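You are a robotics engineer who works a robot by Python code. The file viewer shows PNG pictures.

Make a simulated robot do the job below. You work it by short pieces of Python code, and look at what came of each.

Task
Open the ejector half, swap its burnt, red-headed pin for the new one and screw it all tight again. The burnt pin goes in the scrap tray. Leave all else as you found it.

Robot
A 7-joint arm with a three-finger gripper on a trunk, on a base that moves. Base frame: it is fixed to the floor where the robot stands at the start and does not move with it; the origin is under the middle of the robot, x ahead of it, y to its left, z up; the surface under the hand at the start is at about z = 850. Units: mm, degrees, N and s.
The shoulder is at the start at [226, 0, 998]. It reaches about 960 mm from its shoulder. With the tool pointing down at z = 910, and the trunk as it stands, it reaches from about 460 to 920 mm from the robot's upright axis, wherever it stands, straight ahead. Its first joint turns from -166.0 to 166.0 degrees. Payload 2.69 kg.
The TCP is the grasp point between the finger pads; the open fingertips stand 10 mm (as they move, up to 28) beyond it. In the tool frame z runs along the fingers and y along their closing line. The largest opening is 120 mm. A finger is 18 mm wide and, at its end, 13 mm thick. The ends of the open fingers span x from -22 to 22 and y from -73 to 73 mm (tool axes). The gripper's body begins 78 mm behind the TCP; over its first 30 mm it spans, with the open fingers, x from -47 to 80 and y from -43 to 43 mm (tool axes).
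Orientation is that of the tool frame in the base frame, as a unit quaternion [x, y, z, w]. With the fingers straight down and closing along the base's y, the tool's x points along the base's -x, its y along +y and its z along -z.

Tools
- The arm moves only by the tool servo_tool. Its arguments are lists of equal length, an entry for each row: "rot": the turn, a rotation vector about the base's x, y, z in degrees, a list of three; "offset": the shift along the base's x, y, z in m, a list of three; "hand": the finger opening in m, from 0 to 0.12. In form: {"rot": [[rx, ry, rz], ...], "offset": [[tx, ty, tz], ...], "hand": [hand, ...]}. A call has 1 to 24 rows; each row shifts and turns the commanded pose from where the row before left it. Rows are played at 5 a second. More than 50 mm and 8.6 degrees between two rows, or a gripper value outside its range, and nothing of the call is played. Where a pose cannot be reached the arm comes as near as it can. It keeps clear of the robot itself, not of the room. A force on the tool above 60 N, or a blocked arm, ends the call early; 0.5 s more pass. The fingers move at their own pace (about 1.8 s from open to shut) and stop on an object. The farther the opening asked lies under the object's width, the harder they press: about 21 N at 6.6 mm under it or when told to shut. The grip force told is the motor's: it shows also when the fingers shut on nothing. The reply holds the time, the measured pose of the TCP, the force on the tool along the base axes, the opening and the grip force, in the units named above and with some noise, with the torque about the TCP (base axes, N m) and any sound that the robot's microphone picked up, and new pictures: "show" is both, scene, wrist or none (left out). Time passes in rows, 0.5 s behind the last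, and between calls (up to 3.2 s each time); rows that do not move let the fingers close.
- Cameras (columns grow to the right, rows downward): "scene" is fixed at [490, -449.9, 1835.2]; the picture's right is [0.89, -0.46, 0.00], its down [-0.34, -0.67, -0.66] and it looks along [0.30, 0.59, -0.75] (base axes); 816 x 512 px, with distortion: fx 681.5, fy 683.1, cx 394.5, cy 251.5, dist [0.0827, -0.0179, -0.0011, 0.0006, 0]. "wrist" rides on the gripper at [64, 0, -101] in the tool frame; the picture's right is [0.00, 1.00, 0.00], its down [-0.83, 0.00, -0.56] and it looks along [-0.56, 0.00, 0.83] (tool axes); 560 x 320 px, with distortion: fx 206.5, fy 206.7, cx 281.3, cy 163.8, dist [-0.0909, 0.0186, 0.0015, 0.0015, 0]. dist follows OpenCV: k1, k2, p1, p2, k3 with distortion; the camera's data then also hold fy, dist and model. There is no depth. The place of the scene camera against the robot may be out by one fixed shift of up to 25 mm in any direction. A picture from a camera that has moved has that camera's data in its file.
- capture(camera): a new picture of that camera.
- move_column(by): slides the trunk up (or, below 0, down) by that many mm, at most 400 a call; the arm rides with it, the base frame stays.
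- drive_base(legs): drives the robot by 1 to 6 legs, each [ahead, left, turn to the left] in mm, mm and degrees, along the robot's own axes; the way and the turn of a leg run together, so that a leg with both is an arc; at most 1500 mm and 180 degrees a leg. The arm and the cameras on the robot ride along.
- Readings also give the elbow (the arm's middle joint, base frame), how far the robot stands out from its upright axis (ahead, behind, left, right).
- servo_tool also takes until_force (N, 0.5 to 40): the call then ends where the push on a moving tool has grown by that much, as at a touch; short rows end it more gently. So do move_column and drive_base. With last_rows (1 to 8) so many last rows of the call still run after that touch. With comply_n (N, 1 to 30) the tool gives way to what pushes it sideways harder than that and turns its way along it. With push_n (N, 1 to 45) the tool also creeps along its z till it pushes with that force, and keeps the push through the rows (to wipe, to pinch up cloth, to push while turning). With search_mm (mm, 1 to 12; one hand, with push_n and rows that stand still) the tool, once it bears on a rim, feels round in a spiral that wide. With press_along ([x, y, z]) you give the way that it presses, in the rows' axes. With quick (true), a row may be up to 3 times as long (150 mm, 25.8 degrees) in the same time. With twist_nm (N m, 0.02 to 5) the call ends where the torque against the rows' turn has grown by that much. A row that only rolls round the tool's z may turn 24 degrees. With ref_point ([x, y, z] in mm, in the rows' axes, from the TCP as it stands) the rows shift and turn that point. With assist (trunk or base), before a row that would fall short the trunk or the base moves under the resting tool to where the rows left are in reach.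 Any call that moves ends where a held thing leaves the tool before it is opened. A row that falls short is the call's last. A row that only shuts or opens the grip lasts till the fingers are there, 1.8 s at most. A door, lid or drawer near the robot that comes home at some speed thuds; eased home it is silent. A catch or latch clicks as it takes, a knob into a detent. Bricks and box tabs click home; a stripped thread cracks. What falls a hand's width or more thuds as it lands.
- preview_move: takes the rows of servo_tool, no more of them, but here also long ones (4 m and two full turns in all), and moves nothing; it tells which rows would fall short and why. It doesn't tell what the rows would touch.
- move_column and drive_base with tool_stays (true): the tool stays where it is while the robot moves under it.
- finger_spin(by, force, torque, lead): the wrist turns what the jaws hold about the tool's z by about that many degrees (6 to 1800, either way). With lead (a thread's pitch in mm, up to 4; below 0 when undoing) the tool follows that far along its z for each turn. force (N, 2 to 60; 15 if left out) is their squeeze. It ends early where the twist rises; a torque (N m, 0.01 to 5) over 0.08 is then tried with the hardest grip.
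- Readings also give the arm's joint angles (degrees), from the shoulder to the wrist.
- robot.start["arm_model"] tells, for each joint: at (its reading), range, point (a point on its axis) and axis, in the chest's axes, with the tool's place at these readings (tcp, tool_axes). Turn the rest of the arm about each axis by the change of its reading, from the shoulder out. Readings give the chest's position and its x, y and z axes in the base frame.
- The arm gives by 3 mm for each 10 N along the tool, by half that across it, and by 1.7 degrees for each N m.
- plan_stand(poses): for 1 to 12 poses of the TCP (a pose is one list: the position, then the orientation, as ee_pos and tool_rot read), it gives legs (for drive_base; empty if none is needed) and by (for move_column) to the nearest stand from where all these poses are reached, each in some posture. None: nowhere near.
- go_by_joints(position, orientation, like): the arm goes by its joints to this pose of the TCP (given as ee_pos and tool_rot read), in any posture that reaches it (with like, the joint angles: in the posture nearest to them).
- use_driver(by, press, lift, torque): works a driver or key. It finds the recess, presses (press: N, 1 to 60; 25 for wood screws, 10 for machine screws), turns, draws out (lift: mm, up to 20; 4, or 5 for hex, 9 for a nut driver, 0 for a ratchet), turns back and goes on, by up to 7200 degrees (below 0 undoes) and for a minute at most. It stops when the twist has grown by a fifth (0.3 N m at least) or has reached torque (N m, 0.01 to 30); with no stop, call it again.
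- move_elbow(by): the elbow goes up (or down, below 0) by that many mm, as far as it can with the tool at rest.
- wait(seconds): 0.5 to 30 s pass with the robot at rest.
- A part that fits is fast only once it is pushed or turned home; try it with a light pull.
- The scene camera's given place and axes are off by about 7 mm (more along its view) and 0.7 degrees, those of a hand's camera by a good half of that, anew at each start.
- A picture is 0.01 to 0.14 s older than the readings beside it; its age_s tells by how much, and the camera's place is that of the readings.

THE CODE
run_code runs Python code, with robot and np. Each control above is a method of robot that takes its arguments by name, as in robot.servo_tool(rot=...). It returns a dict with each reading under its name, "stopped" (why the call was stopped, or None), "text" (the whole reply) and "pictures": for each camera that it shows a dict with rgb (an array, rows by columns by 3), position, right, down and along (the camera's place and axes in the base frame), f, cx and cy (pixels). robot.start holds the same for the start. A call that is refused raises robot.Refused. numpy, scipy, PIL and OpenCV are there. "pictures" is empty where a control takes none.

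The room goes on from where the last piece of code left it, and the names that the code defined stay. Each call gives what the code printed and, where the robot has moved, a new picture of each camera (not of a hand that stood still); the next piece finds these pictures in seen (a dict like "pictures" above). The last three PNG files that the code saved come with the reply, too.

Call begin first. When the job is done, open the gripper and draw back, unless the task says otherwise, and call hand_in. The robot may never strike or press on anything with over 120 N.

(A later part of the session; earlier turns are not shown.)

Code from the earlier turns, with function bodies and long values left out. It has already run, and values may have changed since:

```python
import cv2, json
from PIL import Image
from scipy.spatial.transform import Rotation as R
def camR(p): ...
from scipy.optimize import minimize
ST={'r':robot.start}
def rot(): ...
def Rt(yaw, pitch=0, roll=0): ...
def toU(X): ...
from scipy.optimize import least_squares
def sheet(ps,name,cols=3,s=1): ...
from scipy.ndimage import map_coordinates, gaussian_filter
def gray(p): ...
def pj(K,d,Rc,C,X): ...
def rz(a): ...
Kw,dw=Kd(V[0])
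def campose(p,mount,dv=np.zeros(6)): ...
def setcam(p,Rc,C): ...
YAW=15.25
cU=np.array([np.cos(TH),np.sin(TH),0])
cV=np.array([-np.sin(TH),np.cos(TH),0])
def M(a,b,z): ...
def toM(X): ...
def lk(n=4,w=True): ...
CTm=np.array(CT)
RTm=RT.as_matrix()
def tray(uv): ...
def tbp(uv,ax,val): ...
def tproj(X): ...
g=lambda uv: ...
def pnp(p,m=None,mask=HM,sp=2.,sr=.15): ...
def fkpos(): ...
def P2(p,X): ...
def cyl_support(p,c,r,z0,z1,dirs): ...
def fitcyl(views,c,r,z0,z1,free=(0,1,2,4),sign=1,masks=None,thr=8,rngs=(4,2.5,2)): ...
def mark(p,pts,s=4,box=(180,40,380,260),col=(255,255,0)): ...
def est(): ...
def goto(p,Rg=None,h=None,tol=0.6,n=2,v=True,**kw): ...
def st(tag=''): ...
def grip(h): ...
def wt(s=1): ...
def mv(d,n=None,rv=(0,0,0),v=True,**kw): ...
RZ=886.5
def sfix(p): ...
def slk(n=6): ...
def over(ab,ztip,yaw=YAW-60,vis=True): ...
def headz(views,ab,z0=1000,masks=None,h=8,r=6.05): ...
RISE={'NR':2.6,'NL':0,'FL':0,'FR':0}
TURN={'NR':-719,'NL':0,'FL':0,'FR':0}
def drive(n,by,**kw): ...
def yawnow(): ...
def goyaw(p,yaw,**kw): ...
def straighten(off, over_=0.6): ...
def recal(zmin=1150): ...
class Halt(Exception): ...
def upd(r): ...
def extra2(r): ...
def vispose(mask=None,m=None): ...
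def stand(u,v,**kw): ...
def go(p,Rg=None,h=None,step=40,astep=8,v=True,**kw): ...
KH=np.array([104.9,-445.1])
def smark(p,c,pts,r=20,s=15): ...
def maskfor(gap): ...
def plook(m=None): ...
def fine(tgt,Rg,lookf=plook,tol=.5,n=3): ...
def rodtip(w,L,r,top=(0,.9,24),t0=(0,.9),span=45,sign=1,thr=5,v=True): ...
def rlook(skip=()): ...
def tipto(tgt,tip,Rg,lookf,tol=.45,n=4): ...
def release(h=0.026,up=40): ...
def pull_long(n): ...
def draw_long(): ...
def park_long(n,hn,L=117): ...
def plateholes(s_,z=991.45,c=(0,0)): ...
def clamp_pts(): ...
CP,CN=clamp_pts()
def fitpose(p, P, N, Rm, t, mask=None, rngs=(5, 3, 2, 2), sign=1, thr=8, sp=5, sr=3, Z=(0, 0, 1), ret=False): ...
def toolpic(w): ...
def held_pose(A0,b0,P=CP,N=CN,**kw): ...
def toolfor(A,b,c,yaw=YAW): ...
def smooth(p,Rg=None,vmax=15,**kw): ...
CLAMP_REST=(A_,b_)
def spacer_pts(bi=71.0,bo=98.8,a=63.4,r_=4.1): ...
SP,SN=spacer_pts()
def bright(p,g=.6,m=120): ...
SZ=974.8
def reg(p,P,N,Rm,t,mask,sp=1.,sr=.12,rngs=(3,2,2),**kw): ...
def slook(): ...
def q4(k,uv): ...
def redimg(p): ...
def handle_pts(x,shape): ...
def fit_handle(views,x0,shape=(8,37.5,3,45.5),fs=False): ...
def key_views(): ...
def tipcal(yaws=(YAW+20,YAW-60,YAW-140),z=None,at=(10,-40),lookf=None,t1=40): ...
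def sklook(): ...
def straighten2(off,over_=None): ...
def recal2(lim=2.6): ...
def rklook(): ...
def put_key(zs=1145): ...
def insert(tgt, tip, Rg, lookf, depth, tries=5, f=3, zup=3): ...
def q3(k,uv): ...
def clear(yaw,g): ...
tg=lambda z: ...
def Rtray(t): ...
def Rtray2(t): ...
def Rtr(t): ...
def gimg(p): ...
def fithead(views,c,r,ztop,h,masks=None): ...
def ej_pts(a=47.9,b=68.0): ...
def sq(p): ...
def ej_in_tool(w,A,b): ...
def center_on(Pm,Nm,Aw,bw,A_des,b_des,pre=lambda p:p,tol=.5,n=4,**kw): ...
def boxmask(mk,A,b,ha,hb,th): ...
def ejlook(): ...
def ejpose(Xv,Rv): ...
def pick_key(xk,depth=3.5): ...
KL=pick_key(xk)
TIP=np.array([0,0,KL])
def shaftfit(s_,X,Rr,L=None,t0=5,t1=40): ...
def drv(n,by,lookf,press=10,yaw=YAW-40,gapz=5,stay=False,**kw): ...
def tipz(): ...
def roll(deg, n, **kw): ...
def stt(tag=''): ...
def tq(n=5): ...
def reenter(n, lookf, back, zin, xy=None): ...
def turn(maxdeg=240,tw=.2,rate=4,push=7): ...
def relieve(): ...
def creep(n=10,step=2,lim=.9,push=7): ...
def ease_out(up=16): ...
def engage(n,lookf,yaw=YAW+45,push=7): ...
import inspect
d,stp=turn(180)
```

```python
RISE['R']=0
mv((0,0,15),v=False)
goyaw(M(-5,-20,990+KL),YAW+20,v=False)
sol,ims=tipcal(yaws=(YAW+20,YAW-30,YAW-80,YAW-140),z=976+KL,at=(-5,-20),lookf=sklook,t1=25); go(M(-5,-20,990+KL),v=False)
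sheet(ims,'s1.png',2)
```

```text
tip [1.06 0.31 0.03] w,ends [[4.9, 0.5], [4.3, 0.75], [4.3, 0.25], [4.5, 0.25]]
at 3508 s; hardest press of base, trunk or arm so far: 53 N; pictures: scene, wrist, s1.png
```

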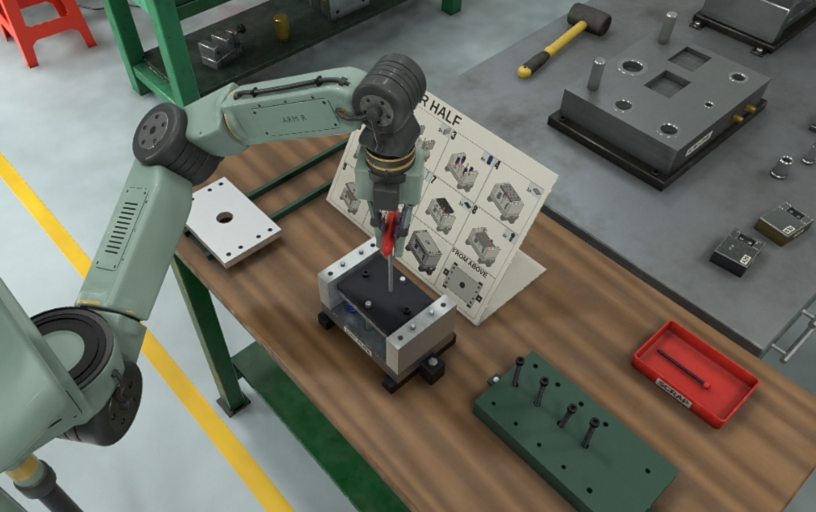

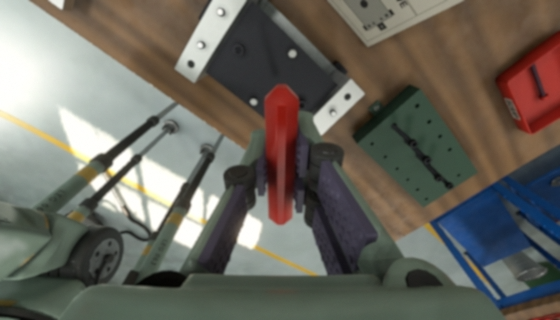

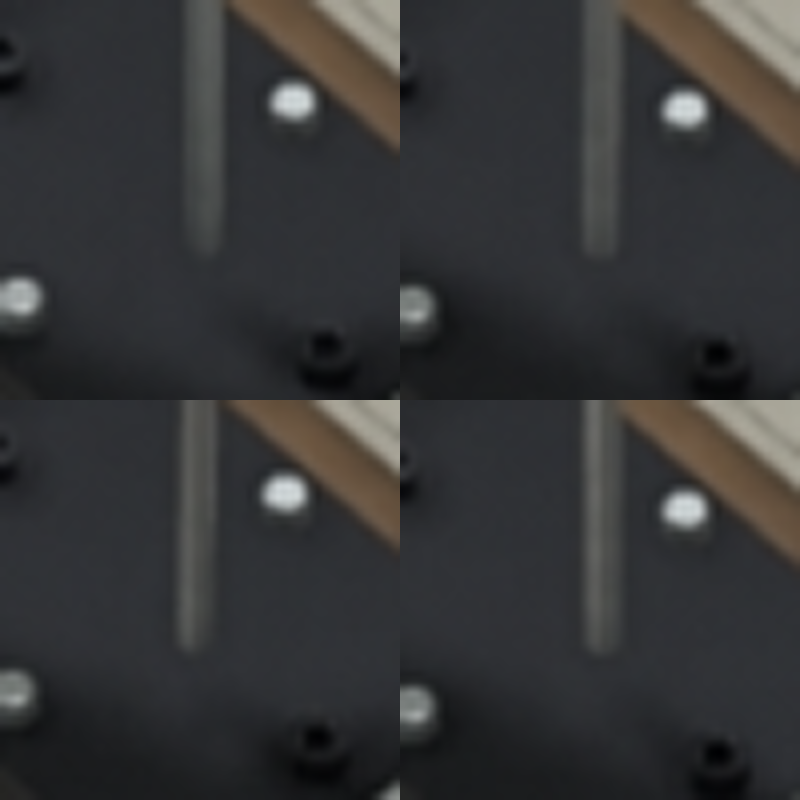

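```python
TIP[:2]=sol[:2]
def put_key2(zs=1145):
    p=toM(est()); go(M(p[0],p[1],max(p[2],zs)),v=False); goyaw(M(0,-70,zs),YAW,v=False)
    stand(200,-260); go(M(KH[0],KH[1],zs-10),Rt(YAW),v=False); go(M(KH[0],KH[1],1045),Rt(YAW),v=False)
    if not insert(M(*KH,RZ),TIP,Rt(YAW),rklook,7): raise Halt()
    r=mv((0,0,-30),24,until_force=3); print('tip z',est()[2]-KL)
    if est()[2]-KL>861: raise Halt()
    grip(0.04); mv((0,0,60))
put_key2()
```

```text
base [ 196. -253.] M [  61.4 -363.8 1145.3] ypr [14.9 -0.1 -0. ] F [-0.5  0.4 -0.8] T [-0.   -0.01 -0.01] gap 15.3 gf 21.3 q [ -31  121   69   84 -121 -111  -65]
  tip err [-0.29  0.06  0.97] [ 0.07  0.08 -0.19] tries 1
in M [ 105.9 -443.8 1015.4] ypr [15.5 -0.   0.1] F [ 0.7 -0.4 -0.4] T [-0.04  0.    0.01] gap 15.3 gf 21.2 q [ -19  112   82   84 -112 -100  -69]
mv M [ 105.7 -443.5  992.9] ypr [15.5 -0.   0.1] F [ 0.4  0.5 -0.9] T [-0.04 -0.04 -0.01] gap 15.3 gf 20.6 q [ -19  111   84   86 -111  -97  -69]
   >> stopped in row 23: the force on the tool changed by as much as was asked; 
tip z 855.9487921348159
grip M [ 105.7 -443.5  992.8] ypr [15.5 -0.   0.1] F [ 0.4 -0.1  0.2] T [0.02 0.   0.01] gap 40.4 gf 0.0 q [ -19  111   84   86 -111  -97  -69]
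   >> mean force: [0.02, 0.29, -0.16]
mv M [ 104.4 -442.9 1052.1] ypr [15.5 -0.   0.1] F [-0.5 -0.4 -0.7] T [-0.04  0.02  0.01] gap 40.4 gf 0.0 q [ -18  115   81   80 -114 -102  -67]
at 3532 s; hardest press of base, trunk or arm so far: 53 N; pictures: scene, wrist
```

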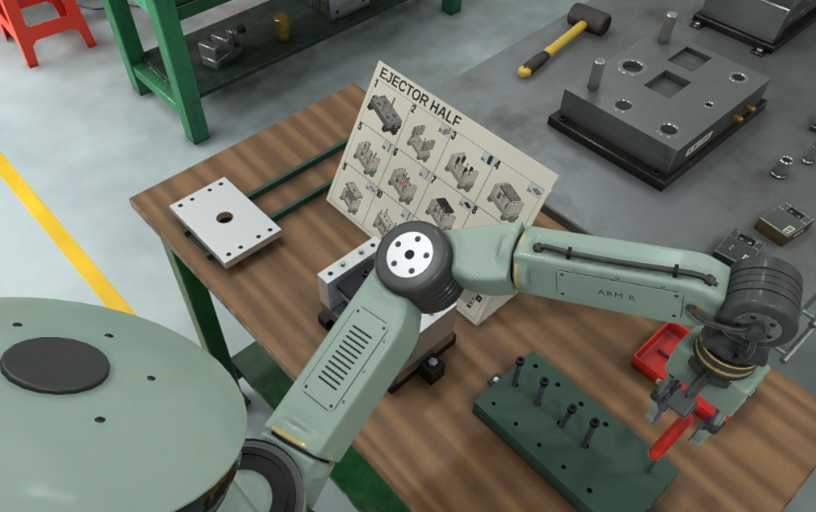

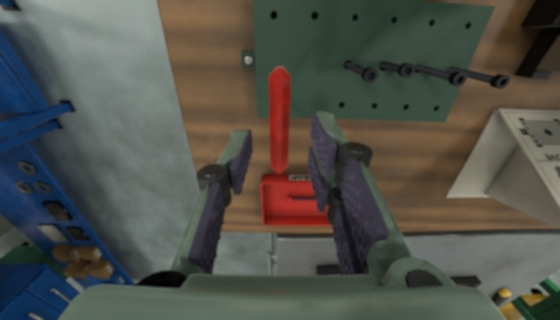

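```python
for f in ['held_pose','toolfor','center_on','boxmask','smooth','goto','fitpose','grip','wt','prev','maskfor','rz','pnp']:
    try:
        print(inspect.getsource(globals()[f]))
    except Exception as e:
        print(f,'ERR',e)
print(CLAMP_REST, toM(CLAMP_REST[1])); print(CP.shape, CP.min(0),CP.max(0)); print(SP.shape,SP.min(0),SP.max(0))
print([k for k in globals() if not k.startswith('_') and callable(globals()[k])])
```

```text
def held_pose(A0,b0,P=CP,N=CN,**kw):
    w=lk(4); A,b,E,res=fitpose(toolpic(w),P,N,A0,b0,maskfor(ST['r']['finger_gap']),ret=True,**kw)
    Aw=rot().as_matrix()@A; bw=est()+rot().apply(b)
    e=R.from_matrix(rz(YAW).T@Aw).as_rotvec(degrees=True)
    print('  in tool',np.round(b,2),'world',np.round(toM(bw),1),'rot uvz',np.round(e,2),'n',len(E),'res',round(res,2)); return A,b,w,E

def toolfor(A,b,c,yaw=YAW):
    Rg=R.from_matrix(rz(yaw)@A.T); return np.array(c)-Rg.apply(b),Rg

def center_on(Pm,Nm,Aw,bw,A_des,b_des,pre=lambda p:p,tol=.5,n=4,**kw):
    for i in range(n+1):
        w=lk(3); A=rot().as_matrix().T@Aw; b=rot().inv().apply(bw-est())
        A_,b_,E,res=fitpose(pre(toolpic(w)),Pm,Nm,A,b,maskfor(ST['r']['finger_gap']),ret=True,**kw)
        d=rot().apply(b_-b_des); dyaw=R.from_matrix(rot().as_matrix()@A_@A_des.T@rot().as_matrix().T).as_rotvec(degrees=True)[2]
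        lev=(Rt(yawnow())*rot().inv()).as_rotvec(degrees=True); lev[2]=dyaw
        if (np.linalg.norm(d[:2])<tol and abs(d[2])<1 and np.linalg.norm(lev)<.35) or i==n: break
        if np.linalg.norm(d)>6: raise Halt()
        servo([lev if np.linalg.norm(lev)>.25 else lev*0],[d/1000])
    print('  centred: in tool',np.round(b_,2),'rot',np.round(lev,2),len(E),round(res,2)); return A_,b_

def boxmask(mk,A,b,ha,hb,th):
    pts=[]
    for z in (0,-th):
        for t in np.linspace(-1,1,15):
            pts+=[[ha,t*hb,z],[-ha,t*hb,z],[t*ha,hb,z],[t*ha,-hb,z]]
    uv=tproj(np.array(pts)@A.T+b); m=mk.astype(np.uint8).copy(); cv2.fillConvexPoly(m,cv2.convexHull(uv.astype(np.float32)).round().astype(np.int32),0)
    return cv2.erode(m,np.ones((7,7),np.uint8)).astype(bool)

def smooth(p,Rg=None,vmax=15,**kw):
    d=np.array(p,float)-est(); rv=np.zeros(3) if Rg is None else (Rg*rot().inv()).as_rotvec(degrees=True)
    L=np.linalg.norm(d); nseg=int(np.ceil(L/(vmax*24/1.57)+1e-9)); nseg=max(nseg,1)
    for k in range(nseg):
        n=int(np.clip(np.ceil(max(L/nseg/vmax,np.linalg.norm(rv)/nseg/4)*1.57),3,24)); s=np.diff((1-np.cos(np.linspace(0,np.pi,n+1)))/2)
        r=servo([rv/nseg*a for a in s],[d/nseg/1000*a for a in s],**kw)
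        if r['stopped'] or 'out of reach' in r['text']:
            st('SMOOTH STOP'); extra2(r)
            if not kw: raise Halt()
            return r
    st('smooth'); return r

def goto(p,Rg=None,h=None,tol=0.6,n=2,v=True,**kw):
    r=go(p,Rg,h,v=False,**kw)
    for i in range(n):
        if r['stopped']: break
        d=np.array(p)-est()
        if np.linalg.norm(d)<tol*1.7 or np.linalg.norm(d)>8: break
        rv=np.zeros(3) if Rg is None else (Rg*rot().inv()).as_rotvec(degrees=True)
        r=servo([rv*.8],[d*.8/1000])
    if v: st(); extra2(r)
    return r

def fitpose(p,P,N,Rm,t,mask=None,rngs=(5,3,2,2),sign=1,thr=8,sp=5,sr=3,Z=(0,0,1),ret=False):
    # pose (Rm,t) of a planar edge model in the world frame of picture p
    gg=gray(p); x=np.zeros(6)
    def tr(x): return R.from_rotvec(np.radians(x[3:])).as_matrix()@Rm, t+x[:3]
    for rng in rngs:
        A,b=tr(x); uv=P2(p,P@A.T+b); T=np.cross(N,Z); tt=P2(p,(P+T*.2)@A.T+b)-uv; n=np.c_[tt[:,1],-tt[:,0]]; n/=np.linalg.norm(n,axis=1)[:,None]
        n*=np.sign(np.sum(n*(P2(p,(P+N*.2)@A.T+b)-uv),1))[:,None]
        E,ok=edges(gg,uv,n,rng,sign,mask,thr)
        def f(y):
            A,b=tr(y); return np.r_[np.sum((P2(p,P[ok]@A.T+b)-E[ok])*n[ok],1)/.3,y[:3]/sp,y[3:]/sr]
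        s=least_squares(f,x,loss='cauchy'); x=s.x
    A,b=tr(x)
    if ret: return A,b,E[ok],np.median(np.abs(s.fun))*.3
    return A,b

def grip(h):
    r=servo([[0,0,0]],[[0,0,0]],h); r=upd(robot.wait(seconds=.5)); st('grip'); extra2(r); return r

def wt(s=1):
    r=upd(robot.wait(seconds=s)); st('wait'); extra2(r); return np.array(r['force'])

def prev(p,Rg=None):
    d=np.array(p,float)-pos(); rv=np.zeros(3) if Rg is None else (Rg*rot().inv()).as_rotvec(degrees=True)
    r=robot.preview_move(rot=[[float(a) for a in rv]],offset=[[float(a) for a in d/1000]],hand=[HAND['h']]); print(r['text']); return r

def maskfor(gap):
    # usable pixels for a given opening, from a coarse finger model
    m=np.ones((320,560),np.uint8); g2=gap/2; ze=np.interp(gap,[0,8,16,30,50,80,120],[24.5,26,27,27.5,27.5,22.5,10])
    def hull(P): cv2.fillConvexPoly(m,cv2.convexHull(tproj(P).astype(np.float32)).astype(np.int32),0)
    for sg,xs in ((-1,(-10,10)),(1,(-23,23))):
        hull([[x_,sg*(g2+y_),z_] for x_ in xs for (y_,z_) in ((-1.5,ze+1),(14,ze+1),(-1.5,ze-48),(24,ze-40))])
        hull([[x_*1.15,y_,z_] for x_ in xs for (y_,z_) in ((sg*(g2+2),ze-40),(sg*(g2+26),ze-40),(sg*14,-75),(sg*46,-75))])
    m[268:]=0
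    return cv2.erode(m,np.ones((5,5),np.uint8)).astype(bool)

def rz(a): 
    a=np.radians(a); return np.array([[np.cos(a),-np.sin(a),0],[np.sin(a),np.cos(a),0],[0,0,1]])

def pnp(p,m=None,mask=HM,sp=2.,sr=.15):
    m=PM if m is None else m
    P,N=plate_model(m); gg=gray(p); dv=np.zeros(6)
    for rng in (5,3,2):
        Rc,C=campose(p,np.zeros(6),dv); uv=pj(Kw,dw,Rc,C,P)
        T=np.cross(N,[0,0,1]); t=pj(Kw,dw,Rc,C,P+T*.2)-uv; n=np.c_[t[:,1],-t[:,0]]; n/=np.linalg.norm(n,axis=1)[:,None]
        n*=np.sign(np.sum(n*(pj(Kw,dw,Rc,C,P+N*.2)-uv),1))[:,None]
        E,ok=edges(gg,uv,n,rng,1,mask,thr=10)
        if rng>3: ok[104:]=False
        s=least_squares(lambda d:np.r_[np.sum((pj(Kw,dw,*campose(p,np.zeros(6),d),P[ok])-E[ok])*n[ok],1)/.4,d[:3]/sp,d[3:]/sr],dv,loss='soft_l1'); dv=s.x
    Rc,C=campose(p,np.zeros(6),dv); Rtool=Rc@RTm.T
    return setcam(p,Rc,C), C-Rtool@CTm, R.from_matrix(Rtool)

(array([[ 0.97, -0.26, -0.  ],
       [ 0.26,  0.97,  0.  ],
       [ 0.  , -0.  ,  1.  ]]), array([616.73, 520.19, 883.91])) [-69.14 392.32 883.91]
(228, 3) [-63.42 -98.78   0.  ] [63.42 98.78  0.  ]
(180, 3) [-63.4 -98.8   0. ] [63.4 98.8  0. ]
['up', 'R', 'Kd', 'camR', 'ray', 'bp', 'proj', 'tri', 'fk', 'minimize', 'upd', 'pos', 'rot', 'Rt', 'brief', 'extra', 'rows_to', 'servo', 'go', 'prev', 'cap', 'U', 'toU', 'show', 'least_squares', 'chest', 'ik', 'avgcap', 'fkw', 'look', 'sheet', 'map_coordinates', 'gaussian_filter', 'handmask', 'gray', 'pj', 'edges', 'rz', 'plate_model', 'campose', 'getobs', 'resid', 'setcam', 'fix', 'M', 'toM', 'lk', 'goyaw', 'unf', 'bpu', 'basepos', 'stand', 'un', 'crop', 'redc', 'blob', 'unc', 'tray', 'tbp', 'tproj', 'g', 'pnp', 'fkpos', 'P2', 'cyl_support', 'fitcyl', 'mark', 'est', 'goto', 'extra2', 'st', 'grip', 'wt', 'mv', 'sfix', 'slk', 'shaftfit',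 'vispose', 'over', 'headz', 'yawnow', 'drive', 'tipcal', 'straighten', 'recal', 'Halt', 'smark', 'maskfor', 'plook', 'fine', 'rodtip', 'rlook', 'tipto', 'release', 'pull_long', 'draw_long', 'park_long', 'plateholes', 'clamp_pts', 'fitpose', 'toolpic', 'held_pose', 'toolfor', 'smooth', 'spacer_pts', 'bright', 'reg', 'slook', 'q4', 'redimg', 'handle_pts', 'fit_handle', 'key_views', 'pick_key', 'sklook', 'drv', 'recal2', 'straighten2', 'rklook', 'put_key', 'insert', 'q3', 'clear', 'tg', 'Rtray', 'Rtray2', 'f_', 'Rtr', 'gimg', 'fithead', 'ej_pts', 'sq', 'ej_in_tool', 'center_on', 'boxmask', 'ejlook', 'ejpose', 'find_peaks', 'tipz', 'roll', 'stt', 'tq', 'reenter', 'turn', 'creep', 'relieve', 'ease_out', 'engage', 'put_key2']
at 3532 s; hardest press of base, trunk or arm so far: 53 N; pictures: none, as the robot has not moved
```

```python
go(M(80,-443,1145),Rt(YAW),v=False)
stand(130,170)
goyaw(M(-10,0,1075),YAW-90)
w1=lk(4)
goyaw(M(-10,0,1075),YAW)
w2=lk(4)
sheet([bright(w1,.7,200),bright(w2,.7,200)],'s1.png',1,2)
```

```text
base [129. 180.] M [  15.2  -11.7 1145.9] ypr [14.9 -0.2 -0.1] F [-0.7  0.1  0. ] T [ 0.01 -0.03  0.02] gap 40.4 gf 0.1 q [ -15  122   76   72 -118 -111  -66]
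go M [ -11.2   -1.5 1074.5] ypr [-74.7  -0.    0.2] F [-0.2  0.4 -1.6] T [-0.03 -0.01 -0.03] gap 40.4 gf 0.0 q [ -20  110   68   89 -111 -111   13]
go M [  -8.1    0.  1076.6] ypr [15.4  0.4 -0.1] F [ 0.7  0.1 -0.6] T [-0.01  0.01 -0.01] gap 40.4 gf 0.1 q [ -23  118   76   88 -118 -103  -72]
at 3544 s; hardest press of base, trunk or arm so far: 53 N; pictures: scene, wrist, s1.png
```

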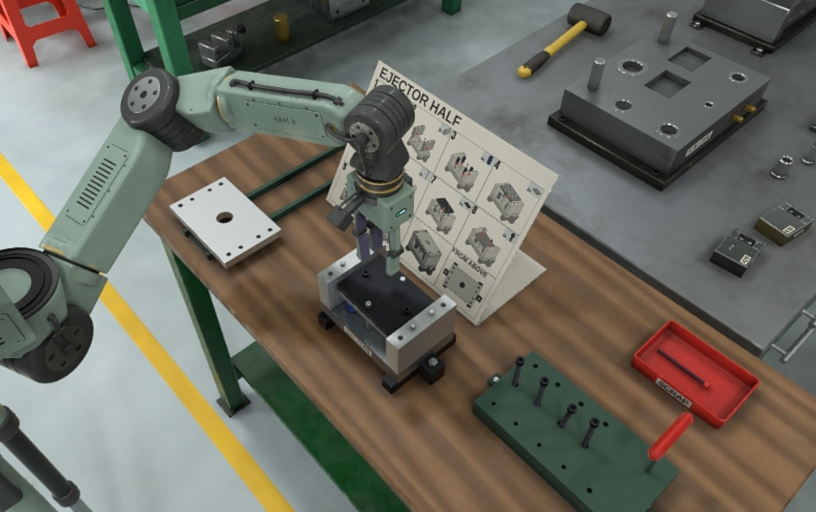

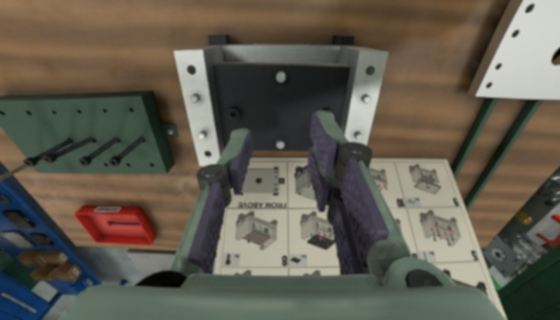

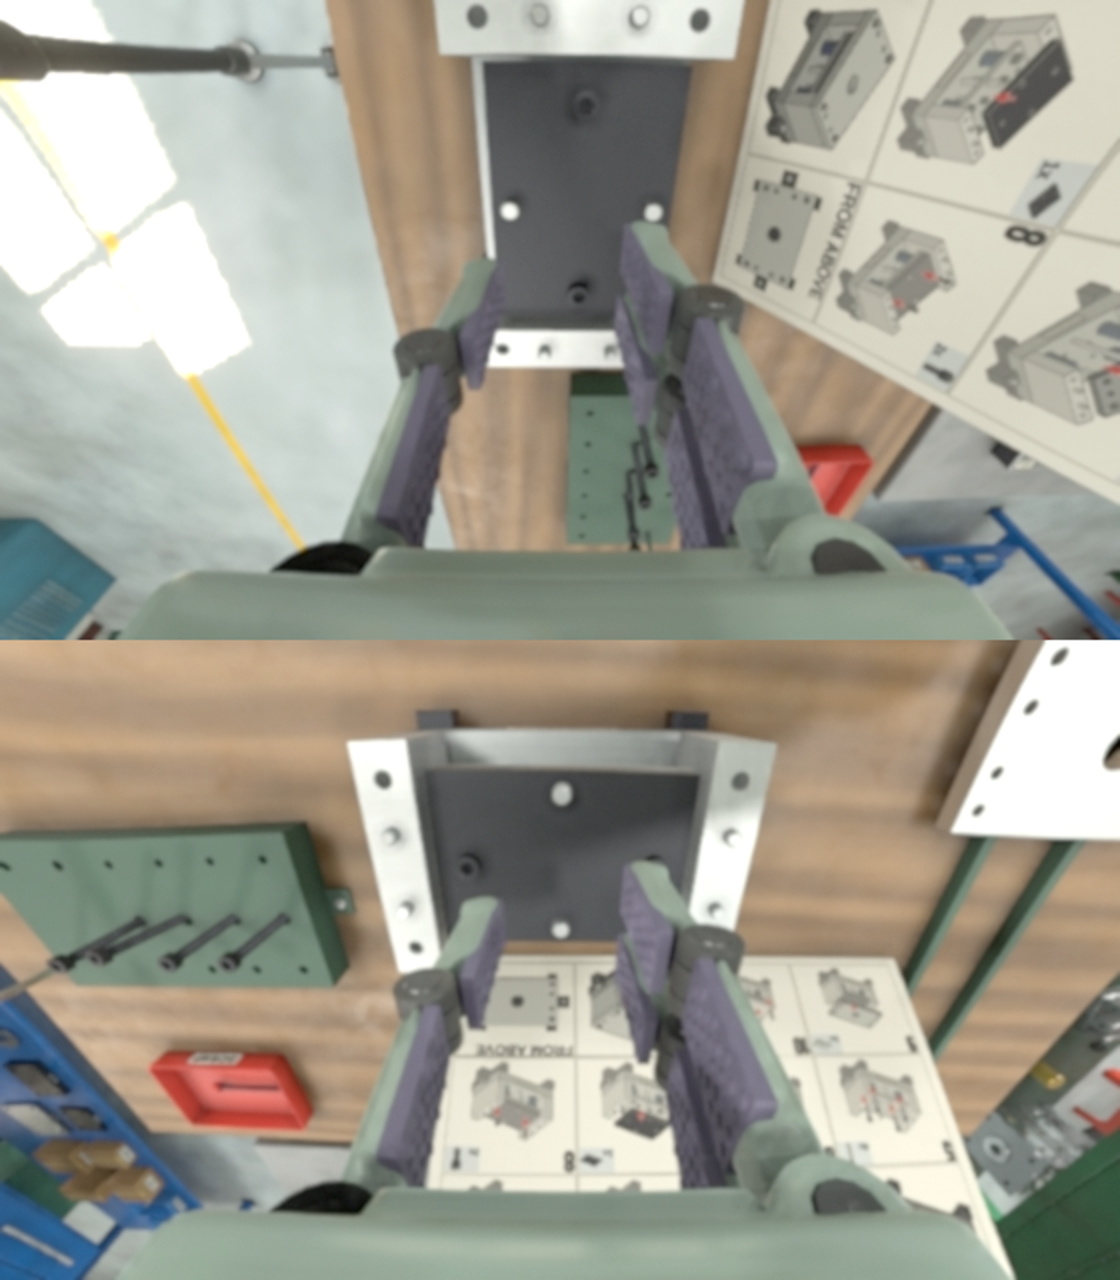

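```python
goyaw(M(-29.6,200,1075),YAW-90,h=.060,v=False)
go(M(-29.6,392.3,1000),Rt(YAW-90),v=False)
goto(M(-29.6,392.3,935),Rt(YAW-90))
Aw,bw=CLAMP_REST
A=rot().as_matrix().T@Aw; b=rot().inv().apply(bw-est())
A_,b_,w,E=held_pose(A,b)
sheet([mark(w,E,2,(0,0,560,320))],'s1.png',1)
```

```text
M [-29.8 392.1 935.8] ypr [-74.9   0.    0.3] F [-0.3 -0.6 -0.4] T [ 0.04  0.01 -0.01] gap 59.9 gf 0.0 q [ -79  101   77  112 -105  -97   55]
  in tool [ -1.   -38.67  51.52] world [-68.2 391.2 884.1] rot uvz [-0.04  0.07 -0.16] n 133 res 0.1
at 3550 s; hardest press of base, trunk or arm so far: 53 N; pictures: scene, wrist, s1.png
```

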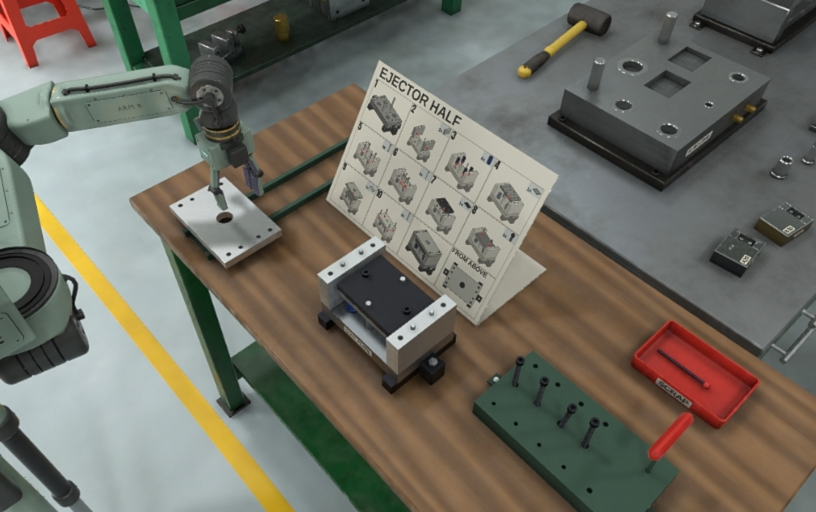

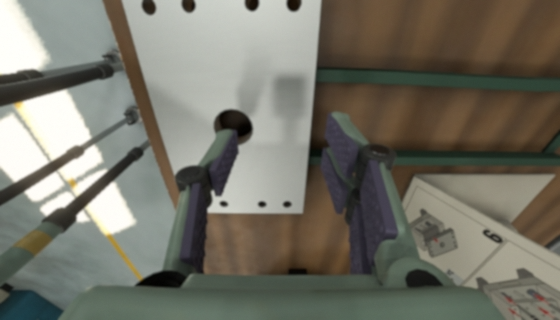

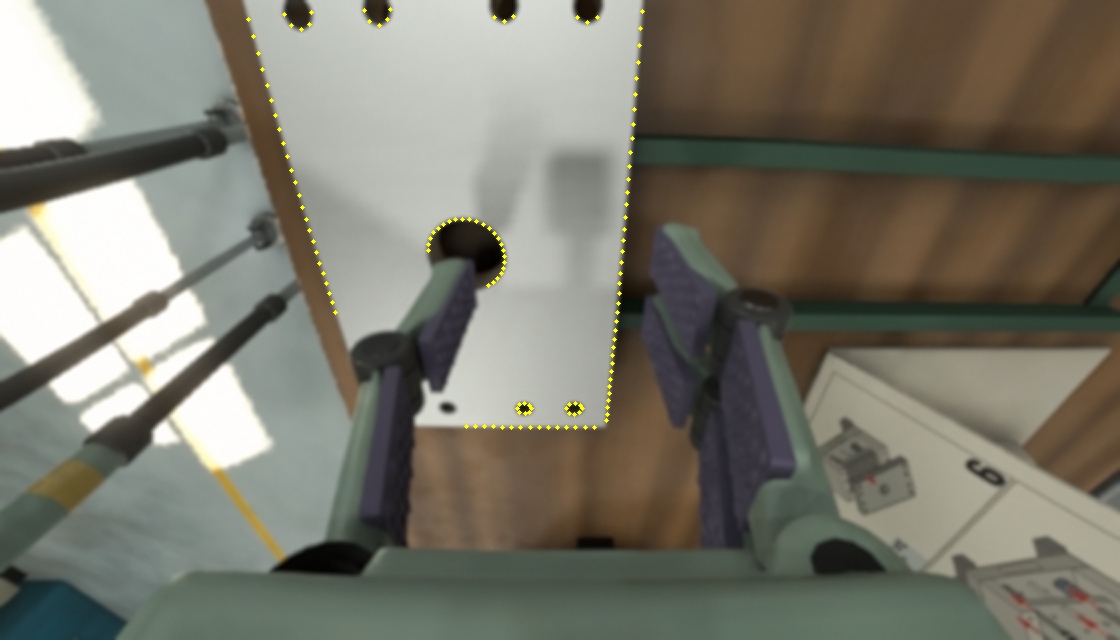

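```python
Aw=rot().as_matrix()@A_; bw=est()+rot().apply(b_)
A_des=Rt(YAW-90).as_matrix().T@rz(YAW)
mv((0,0,-17),v=False)
A1,b1=center_on(CP,CN,Aw,bw,A_des,np.array([0,-39.5,34.]))
Aw=rot().as_matrix()@A1; bw=est()+rot().apply(b1)
r=mv((0,0,-(b1[2]-6.5)),14,until_force=3)
A=rot().as_matrix().T@Aw; b=rot().inv().apply(bw-est())
A1,b1,w,E=held_pose(A,b)
sheet([mark(w,E,2,(0,0,560,320))],'s1.png',1)
```

```text
centred: in tool [  0.63 -39.56  33.77] rot [-0.18  0.14 -0.05] 122 0.08
mv M [-30.4 389.8 888.7] ypr [-74.9   0.1   0.1] F [-0.3 -1.   0.6] T [-0.    0.02  0.  ] gap 59.9 gf 0.1 q [ -79   98   82  114 -101  -94   54]
  in tool [  1.56 -39.05   6.34] world [-69.4 391.4 882.7] rot uvz [ 0.03 -0.1  -0.18] n 87 res 0.07
at 3559 s; hardest press of base, trunk or arm so far: 53 N; pictures: scene, wrist, s1.png
```

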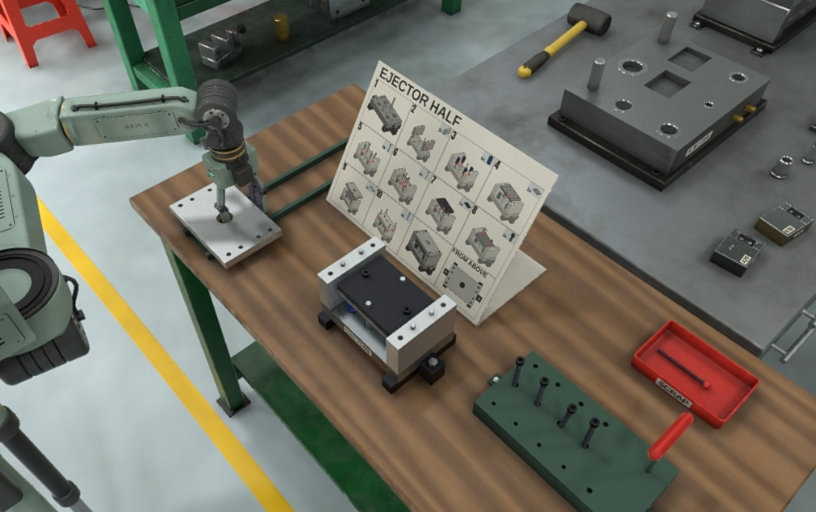

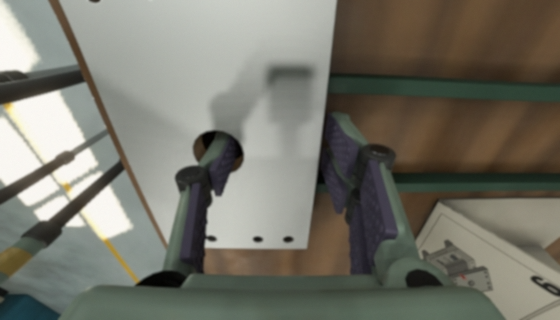

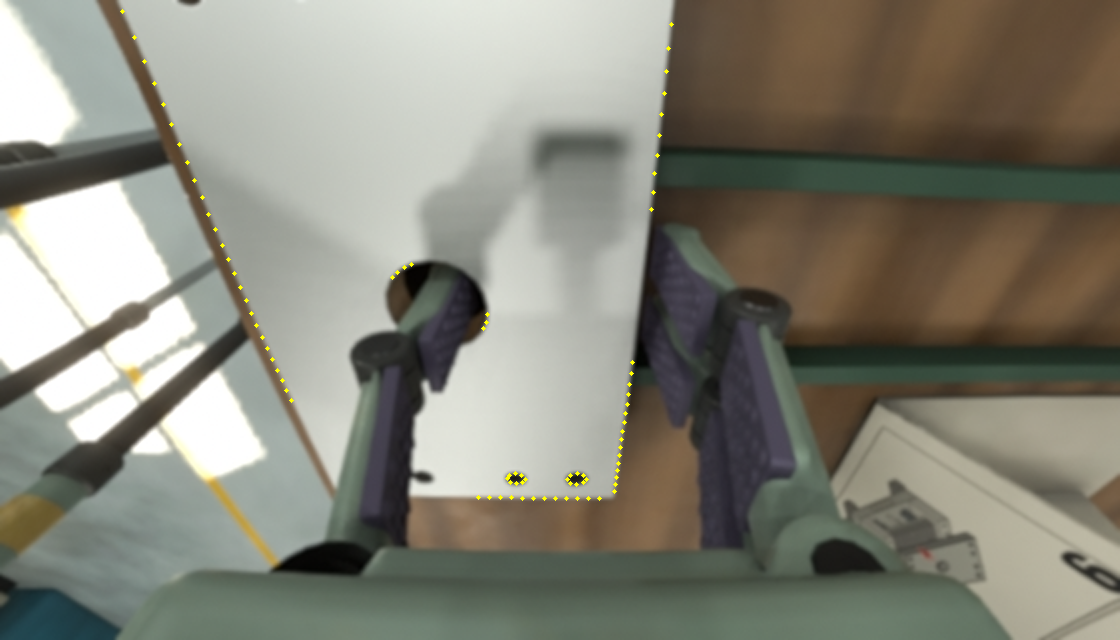

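```python
Aw=rot().as_matrix()@A1; bw=est()+rot().apply(b1)
A1,b1=center_on(CP,CN,Aw,bw,A_des,np.array([0,-39.5,6.5]),tol=.5)
grip(0.0)
A1,b1,w,E=held_pose(A1,b1)
smooth(est()+[0,0,15],vmax=2); wt(1)
A2,b2,w,E=held_pose(A1,b1)
sheet([mark(w,E,2,(0,0,560,320))],'s1.png',1)
```

```text
centred: in tool [ -0.29 -38.6    5.99] rot [-0.18  0.14 -0.05] 86 0.06
grip M [-29.7 391.  889.1] ypr [-74.9   0.1   0.2] F [ 1.  -0.7  0.4] T [-0.    0.03 -0.06] gap 46.7 gf 20.7 q [ -79   98   82  114 -101  -94   54]
   >> mean force: [0.32, 0.25, 0.83]
  in tool [  0.43 -39.61   5.89] world [-69.3 391.  883.1] rot uvz [ 0.03 -0.1  -0.15] n 85 res 0.07
smooth M [-29.  390.4 903.5] ypr [-74.9   0.    0.3] F [-0.4 -0.2 -9.9] T [ 0.02 -0.43  0.02] gap 46.7 gf 21.0 q [ -78   99   80  113 -102  -95   54]
wait M [-28.9 390.5 903.5] ypr [-74.9   0.    0.3] F [ -1.   -0.5 -11. ] T [ 0.   -0.41 -0.01] gap 46.7 gf 20.6 q [ -78   99   80  113 -102  -95   54]
   >> mean force: [0.29, 0.14, -10.4]
  in tool [  0.46 -40.15   7.5 ] world [-69.  391.1 895.8] rot uvz [ 0.25 -2.27 -0.24] n 67 res 0.12
at 3570 s; hardest press of base, trunk or arm so far: 53 N; pictures: scene, wrist, s1.png
```

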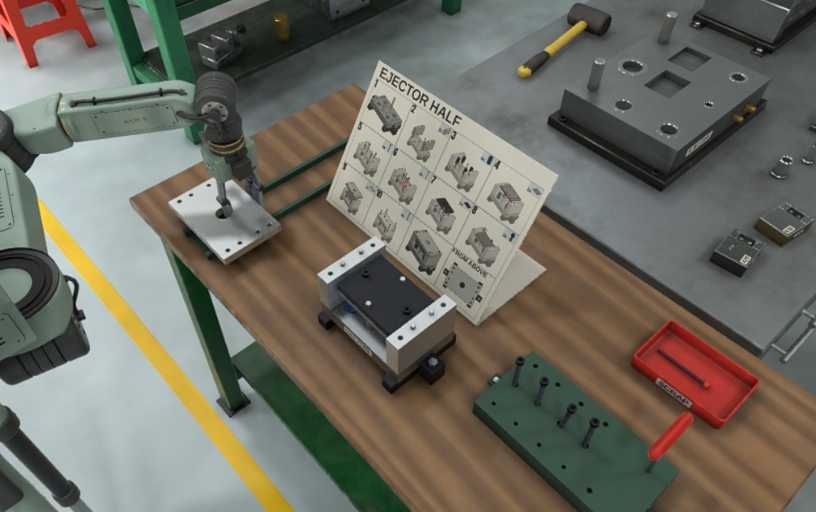

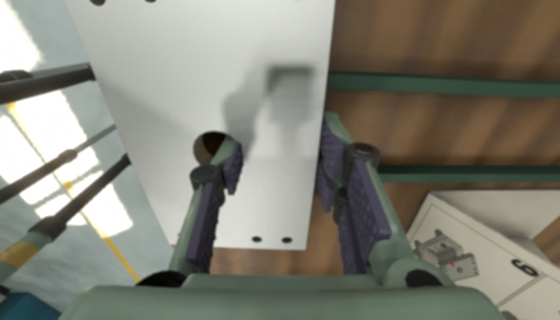

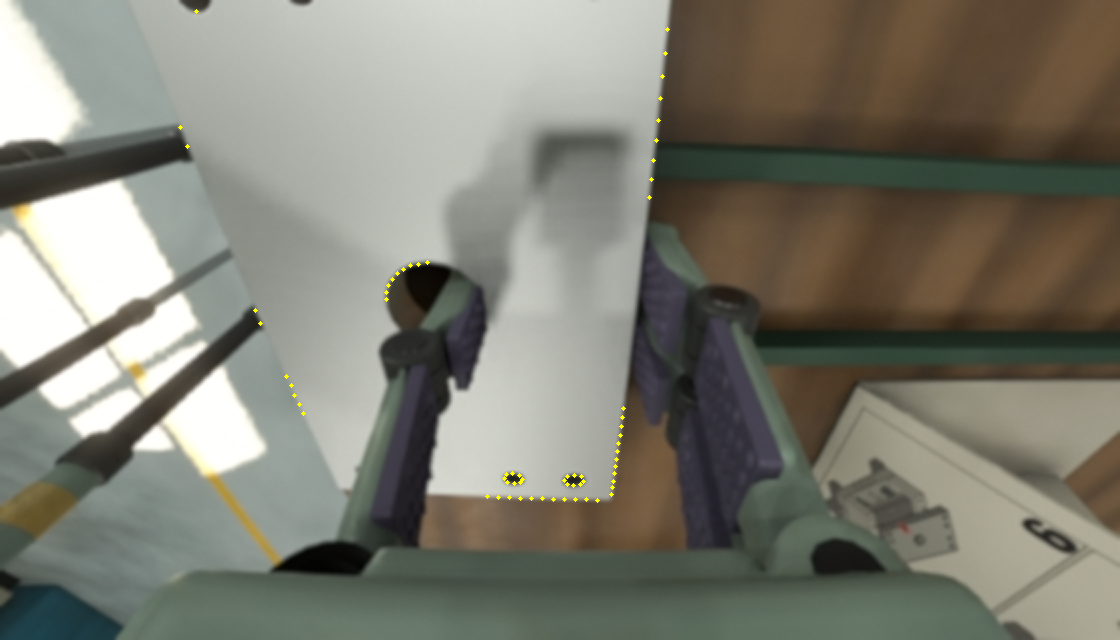

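```python
X,Rg=toolfor(A2,b2,M(-69,391,1030)); smooth(X,Rg,vmax=10)
A2,b2,w,E=held_pose(A2,b2)
X,Rg=toolfor(A2,b2,M(-60,0,1030)); smooth(X,Rg,vmax=15)
A2,b2,w,E=held_pose(A2,b2)
sheet([mark(w,E,2,(0,0,560,320))],'s1.png',1)
```

```text
smooth M [ -28.7  390.9 1037.4] ypr [-74.3  -0.1  -2. ] F [  0.3  -0.4 -10.1] T [-0.   -0.42 -0.03] gap 46.7 gf 20.8 q [ -76  109   69  102 -114 -107   57]
  in tool [  0.71 -40.14   7.71] world [ -68.9  391.6 1030.9] rot uvz [-0.02 -0.1   0.38] n 66 res 0.09
smooth M [ -19.7   -0.8 1037.3] ypr [-75.   -0.1  -2.2] F [ -0.6   0.7 -11.2] T [-0.   -0.42  0.01] gap 46.7 gf 20.3 q [ -24  114   77   93 -118 -101   15]
  in tool [  0.75 -39.97   7.8 ] world [ -60.     0.1 1031.1] rot uvz [-0.2   0.25 -0.47] n 71 res 0.08
at 3585 s; hardest press of base, trunk or arm so far: 53 N; pictures: scene, wrist, s1.png
```

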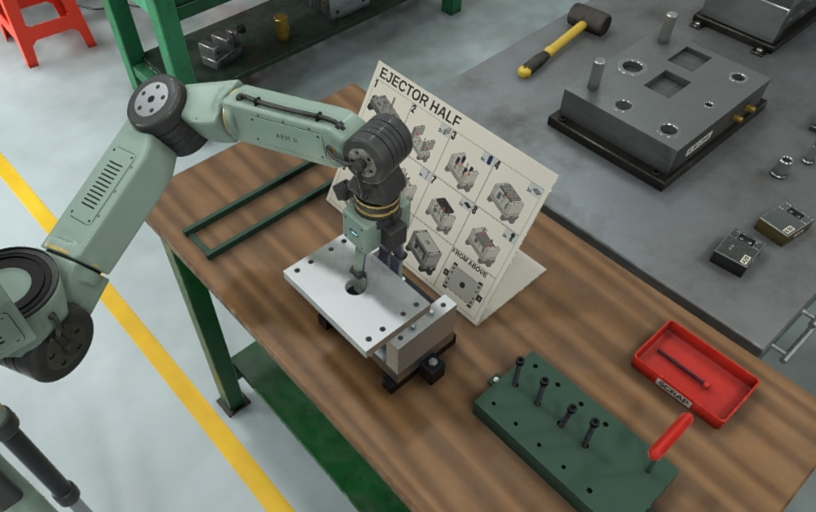

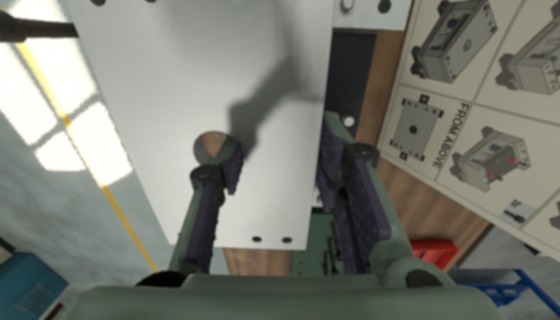

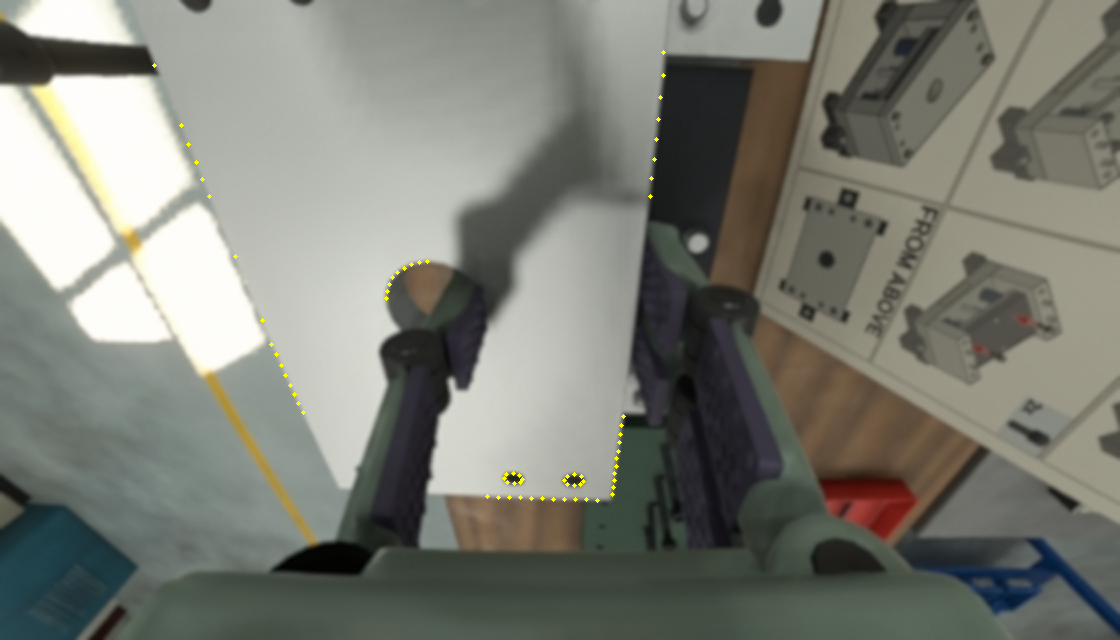

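```python
mk40=maskfor(40.4)
w1r,n1,res1=reg(w1,SP,SN,rz(YAW),M(0,0,SZ),mk40); w2r,n2,res2=reg(w2,SP,SN,rz(YAW),M(0,0,SZ),mk40)
print(n1,res1,n2,res2,toM(w1r['position']),toM(w2r['position']))
def bpt(pl,s,b):   # board plane: pl=(a0 at z=900 & b=0, lean deg, da/db)
    s=np.asarray(s,float); b=np.asarray(b,float)
    a=pl[0]+s*np.sin(np.radians(pl[1]))+pl[2]*b; z=900+s*np.cos(np.radians(pl[1]))
    return M(0,0,0)+a[...,None]*cU+b[...,None]*cV+z[...,None]*np.array([0,0,1.])
SS,BB=np.meshgrid(np.arange(-40,170,.8),np.arange(-75,140,.8),indexing='ij')
def ortho(p,pl,mk):
    X=bpt(pl,SS,BB).reshape(-1,3); Xc=(X-p['position'])@camR(p); uv=P2(p,X).astype(np.float32).reshape(*SS.shape,2)
    okk=((Xc[:,2]>0)&(np.hypot(Xc[:,0],Xc[:,1])<1.85*Xc[:,2])).reshape(SS.shape)
    im=cv2.remap(gray(p).astype(np.float32),uv[...,0],uv[...,1],cv2.INTER_CUBIC); m=cv2.remap(mk.astype(np.uint8),uv[...,0],uv[...,1],cv2.INTER_NEAREST).astype(bool)&okk
    mf=m.astype(np.float32); lo=gaussian_filter(im*mf,12)/np.maximum(gaussian_filter(mf,12),1e-3)
    hi=gaussian_filter((im/np.maximum(lo,1)-1)*mf,1.2)
    return hi,cv2.erode(m.astype(np.uint8),np.ones((7,7),np.uint8)).astype(bool),im
def ncc(pl,pa,ma,pb,mb):
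    a,m1,_=ortho(pa,pl,ma); b,m2,_=ortho(pb,pl,mb); m=m1&m2
    return np.corrcoef(a[m],b[m])[0,1]
res=[(ncc((a0,ln,0),w1r,mk40,w2r,mk40),a0,ln) for ln in range(15,60,5) for a0 in range(130,185,5)]
print(sorted(res)[-5:])
_,a0,ln=max(res)
o=minimize(lambda x:-ncc((x[0],x[1],x[2]/100),w1r,mk40,w2r,mk40),[a0,ln,0],method='Nelder-Mead',options=dict(initial_simplex=np.array([[a0,ln,0],[a0+2,ln,0],[a0,ln+2,0],[a0,ln,1]]),xatol=.02,fatol=1e-5))
BPL=(o.x[0],o.x[1],o.x[2]/100); print(BPL,o.fun)
ims=[ortho(p,BPL,mk40)[2] for p in (w1r,w2r)]
Image.fromarray(np.clip(np.hstack(ims)[::-1,::-1],0,255).astype(np.uint8)).resize((1076,526)).save('s1.png')
```

```text
86 0.1540988071559277 102 0.12703355465948896 [ -11.32   66.47 1180.29] [ -73.97   -0.08 1182.06]
[(np.float64(0.9127512404966572), 160, 25), (np.float64(0.9190724562062301), 155, 25), (np.float64(0.941405958134116), 150, 35), (np.float64(0.9527811929239131), 150, 30), (np.float64(0.9734551854022132), 155, 30)]
(np.float64(153.42929239776078), np.float64(30.4335633230475), np.float64(0.005534379275162078)) -0.9768921352825534
at 3585 s; hardest press of base, trunk or arm so far: 53 N; pictures: s1.png
```

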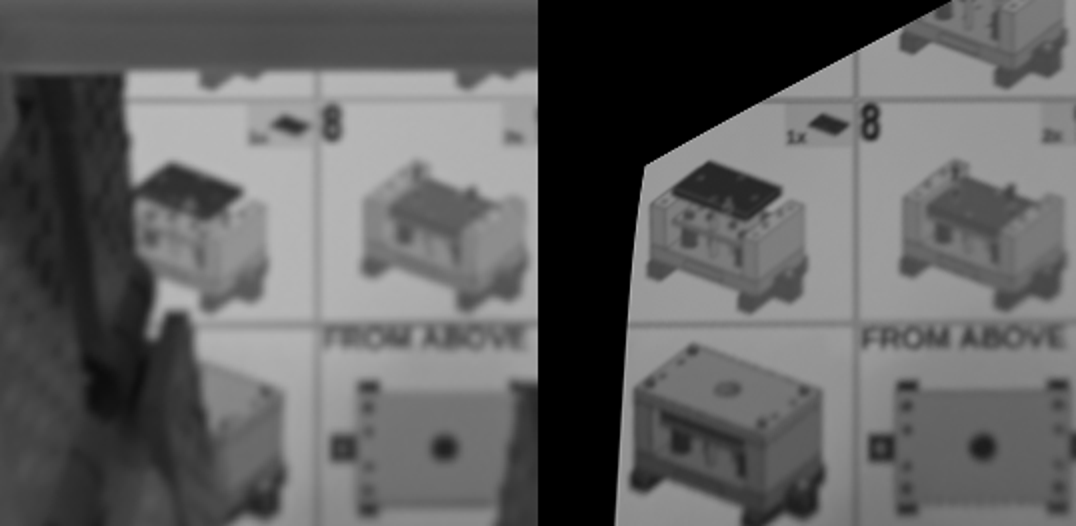

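```python
REFO,REFM,_=ortho(w1r,BPL,mk40)
def u8(h): return np.clip(128+h*300,0,255).astype(np.uint8)
FEAT=cv2.goodFeaturesToTrack(u8(REFO),150,.03,8,mask=cv2.erode(REFM.astype(np.uint8),np.ones((19,19),np.uint8)),blockSize=7)
def boardreg(w_,mk,sp=1.5,sr=.1):
    dv=np.zeros(6); p=w_
    for it in range(3):
        h,m,_=ortho(p,BPL,mk); m2=cv2.erode(m.astype(np.uint8),np.ones((19,19),np.uint8)).astype(bool)
        q,stt_,err=cv2.calcOpticalFlowPyrLK(u8(REFO),u8(h),FEAT,None,winSize=(19,19),maxLevel=1)
        f0=FEAT[:,0]; q=q[:,0]; ok=(stt_[:,0]>0)&m2[f0[:,1].astype(int),f0[:,0].astype(int)]&(np.linalg.norm(q-f0,axis=1)<8)
        tw=lambda f:bpt(BPL,-40+.8*f[:,1],-75+.8*f[:,0])
        X0=tw(f0[ok]); uv=P2(p,tw(q[ok]))
        s=least_squares(lambda d:np.r_[((pj(Kw,dw,*campose(w_,np.zeros(6),d),X0)-uv)/.4).ravel(),d[:3]/sp,d[3:]/sr],dv,loss='soft_l1'); dv=s.x
        p=setcam(w_,*campose(w_,np.zeros(6),dv))
    Rtool=camR(p)@RTm.T; Xv=p['position']-Rtool@CTm
    return p,Xv,R.from_matrix(Rtool),ok.sum(),np.median(np.abs(s.fun))*.4
def clamppose(v=True):
    global A2,b2
    w_=lk(4); mk=maskfor(ST['r']['finger_gap'])
    A2,b2,E,res=fitpose(toolpic(w_),CP,CN,A2,b2,mk,ret=True,sp=.5,sr=.3,rngs=(3,2,2))
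    p,Xv,Rv,n,rs=boardreg(w_,boxmask(mk,A2,b2,63.4,98.8,17))
    c=Xv+Rv.apply(b2); e=R.from_matrix(rz(YAW).T@Rv.as_matrix()@A2).as_rotvec(degrees=True)
    if v: print('  plate',np.round(toM(c),2),'rot',np.round(e,2),'in tool',np.round(b2,2),len(E),'board',n,round(rs,2),'vis-est',np.round(toU(Xv-est()),1))
    return c,e,Xv,Rv,w_
for i in range(2):
    c,e,Xv,Rv,w_=clamppose()
    mk=boxmask(maskfor(46.7),A2,b2,63.4,98.8,17); wc,n,res=reg(w_,SP,SN,rz(YAW),M(0,0,SZ),mk); Rt_=camR(wc)@RTm.T
    print('   spacers:',np.round(toM(wc['position']-Rt_@CTm+Rt_@b2),2),n,res)
```

```text
plate [ -60.09    0.87 1030.26] rot [-0.29  0.25 -0.28] in tool [  0.75 -39.98   7.78] 71 board 92 0.06 vis-est [-0.1  0.9 -0.8]
   spacers: [ -60.42    0.84 1030.49] 21 0.08718080595426536
  plate [ -60.07    0.86 1030.27] rot [-0.29  0.25 -0.29] in tool [  0.75 -39.98   7.77] 71 board 92 0.05 vis-est [-0.1  0.9 -0.8]
   spacers: [ -60.42    0.84 1030.55] 21 0.09434562960834894
at 3586 s; hardest press of base, trunk or arm so far: 53 N; pictures: scene, wrist
```

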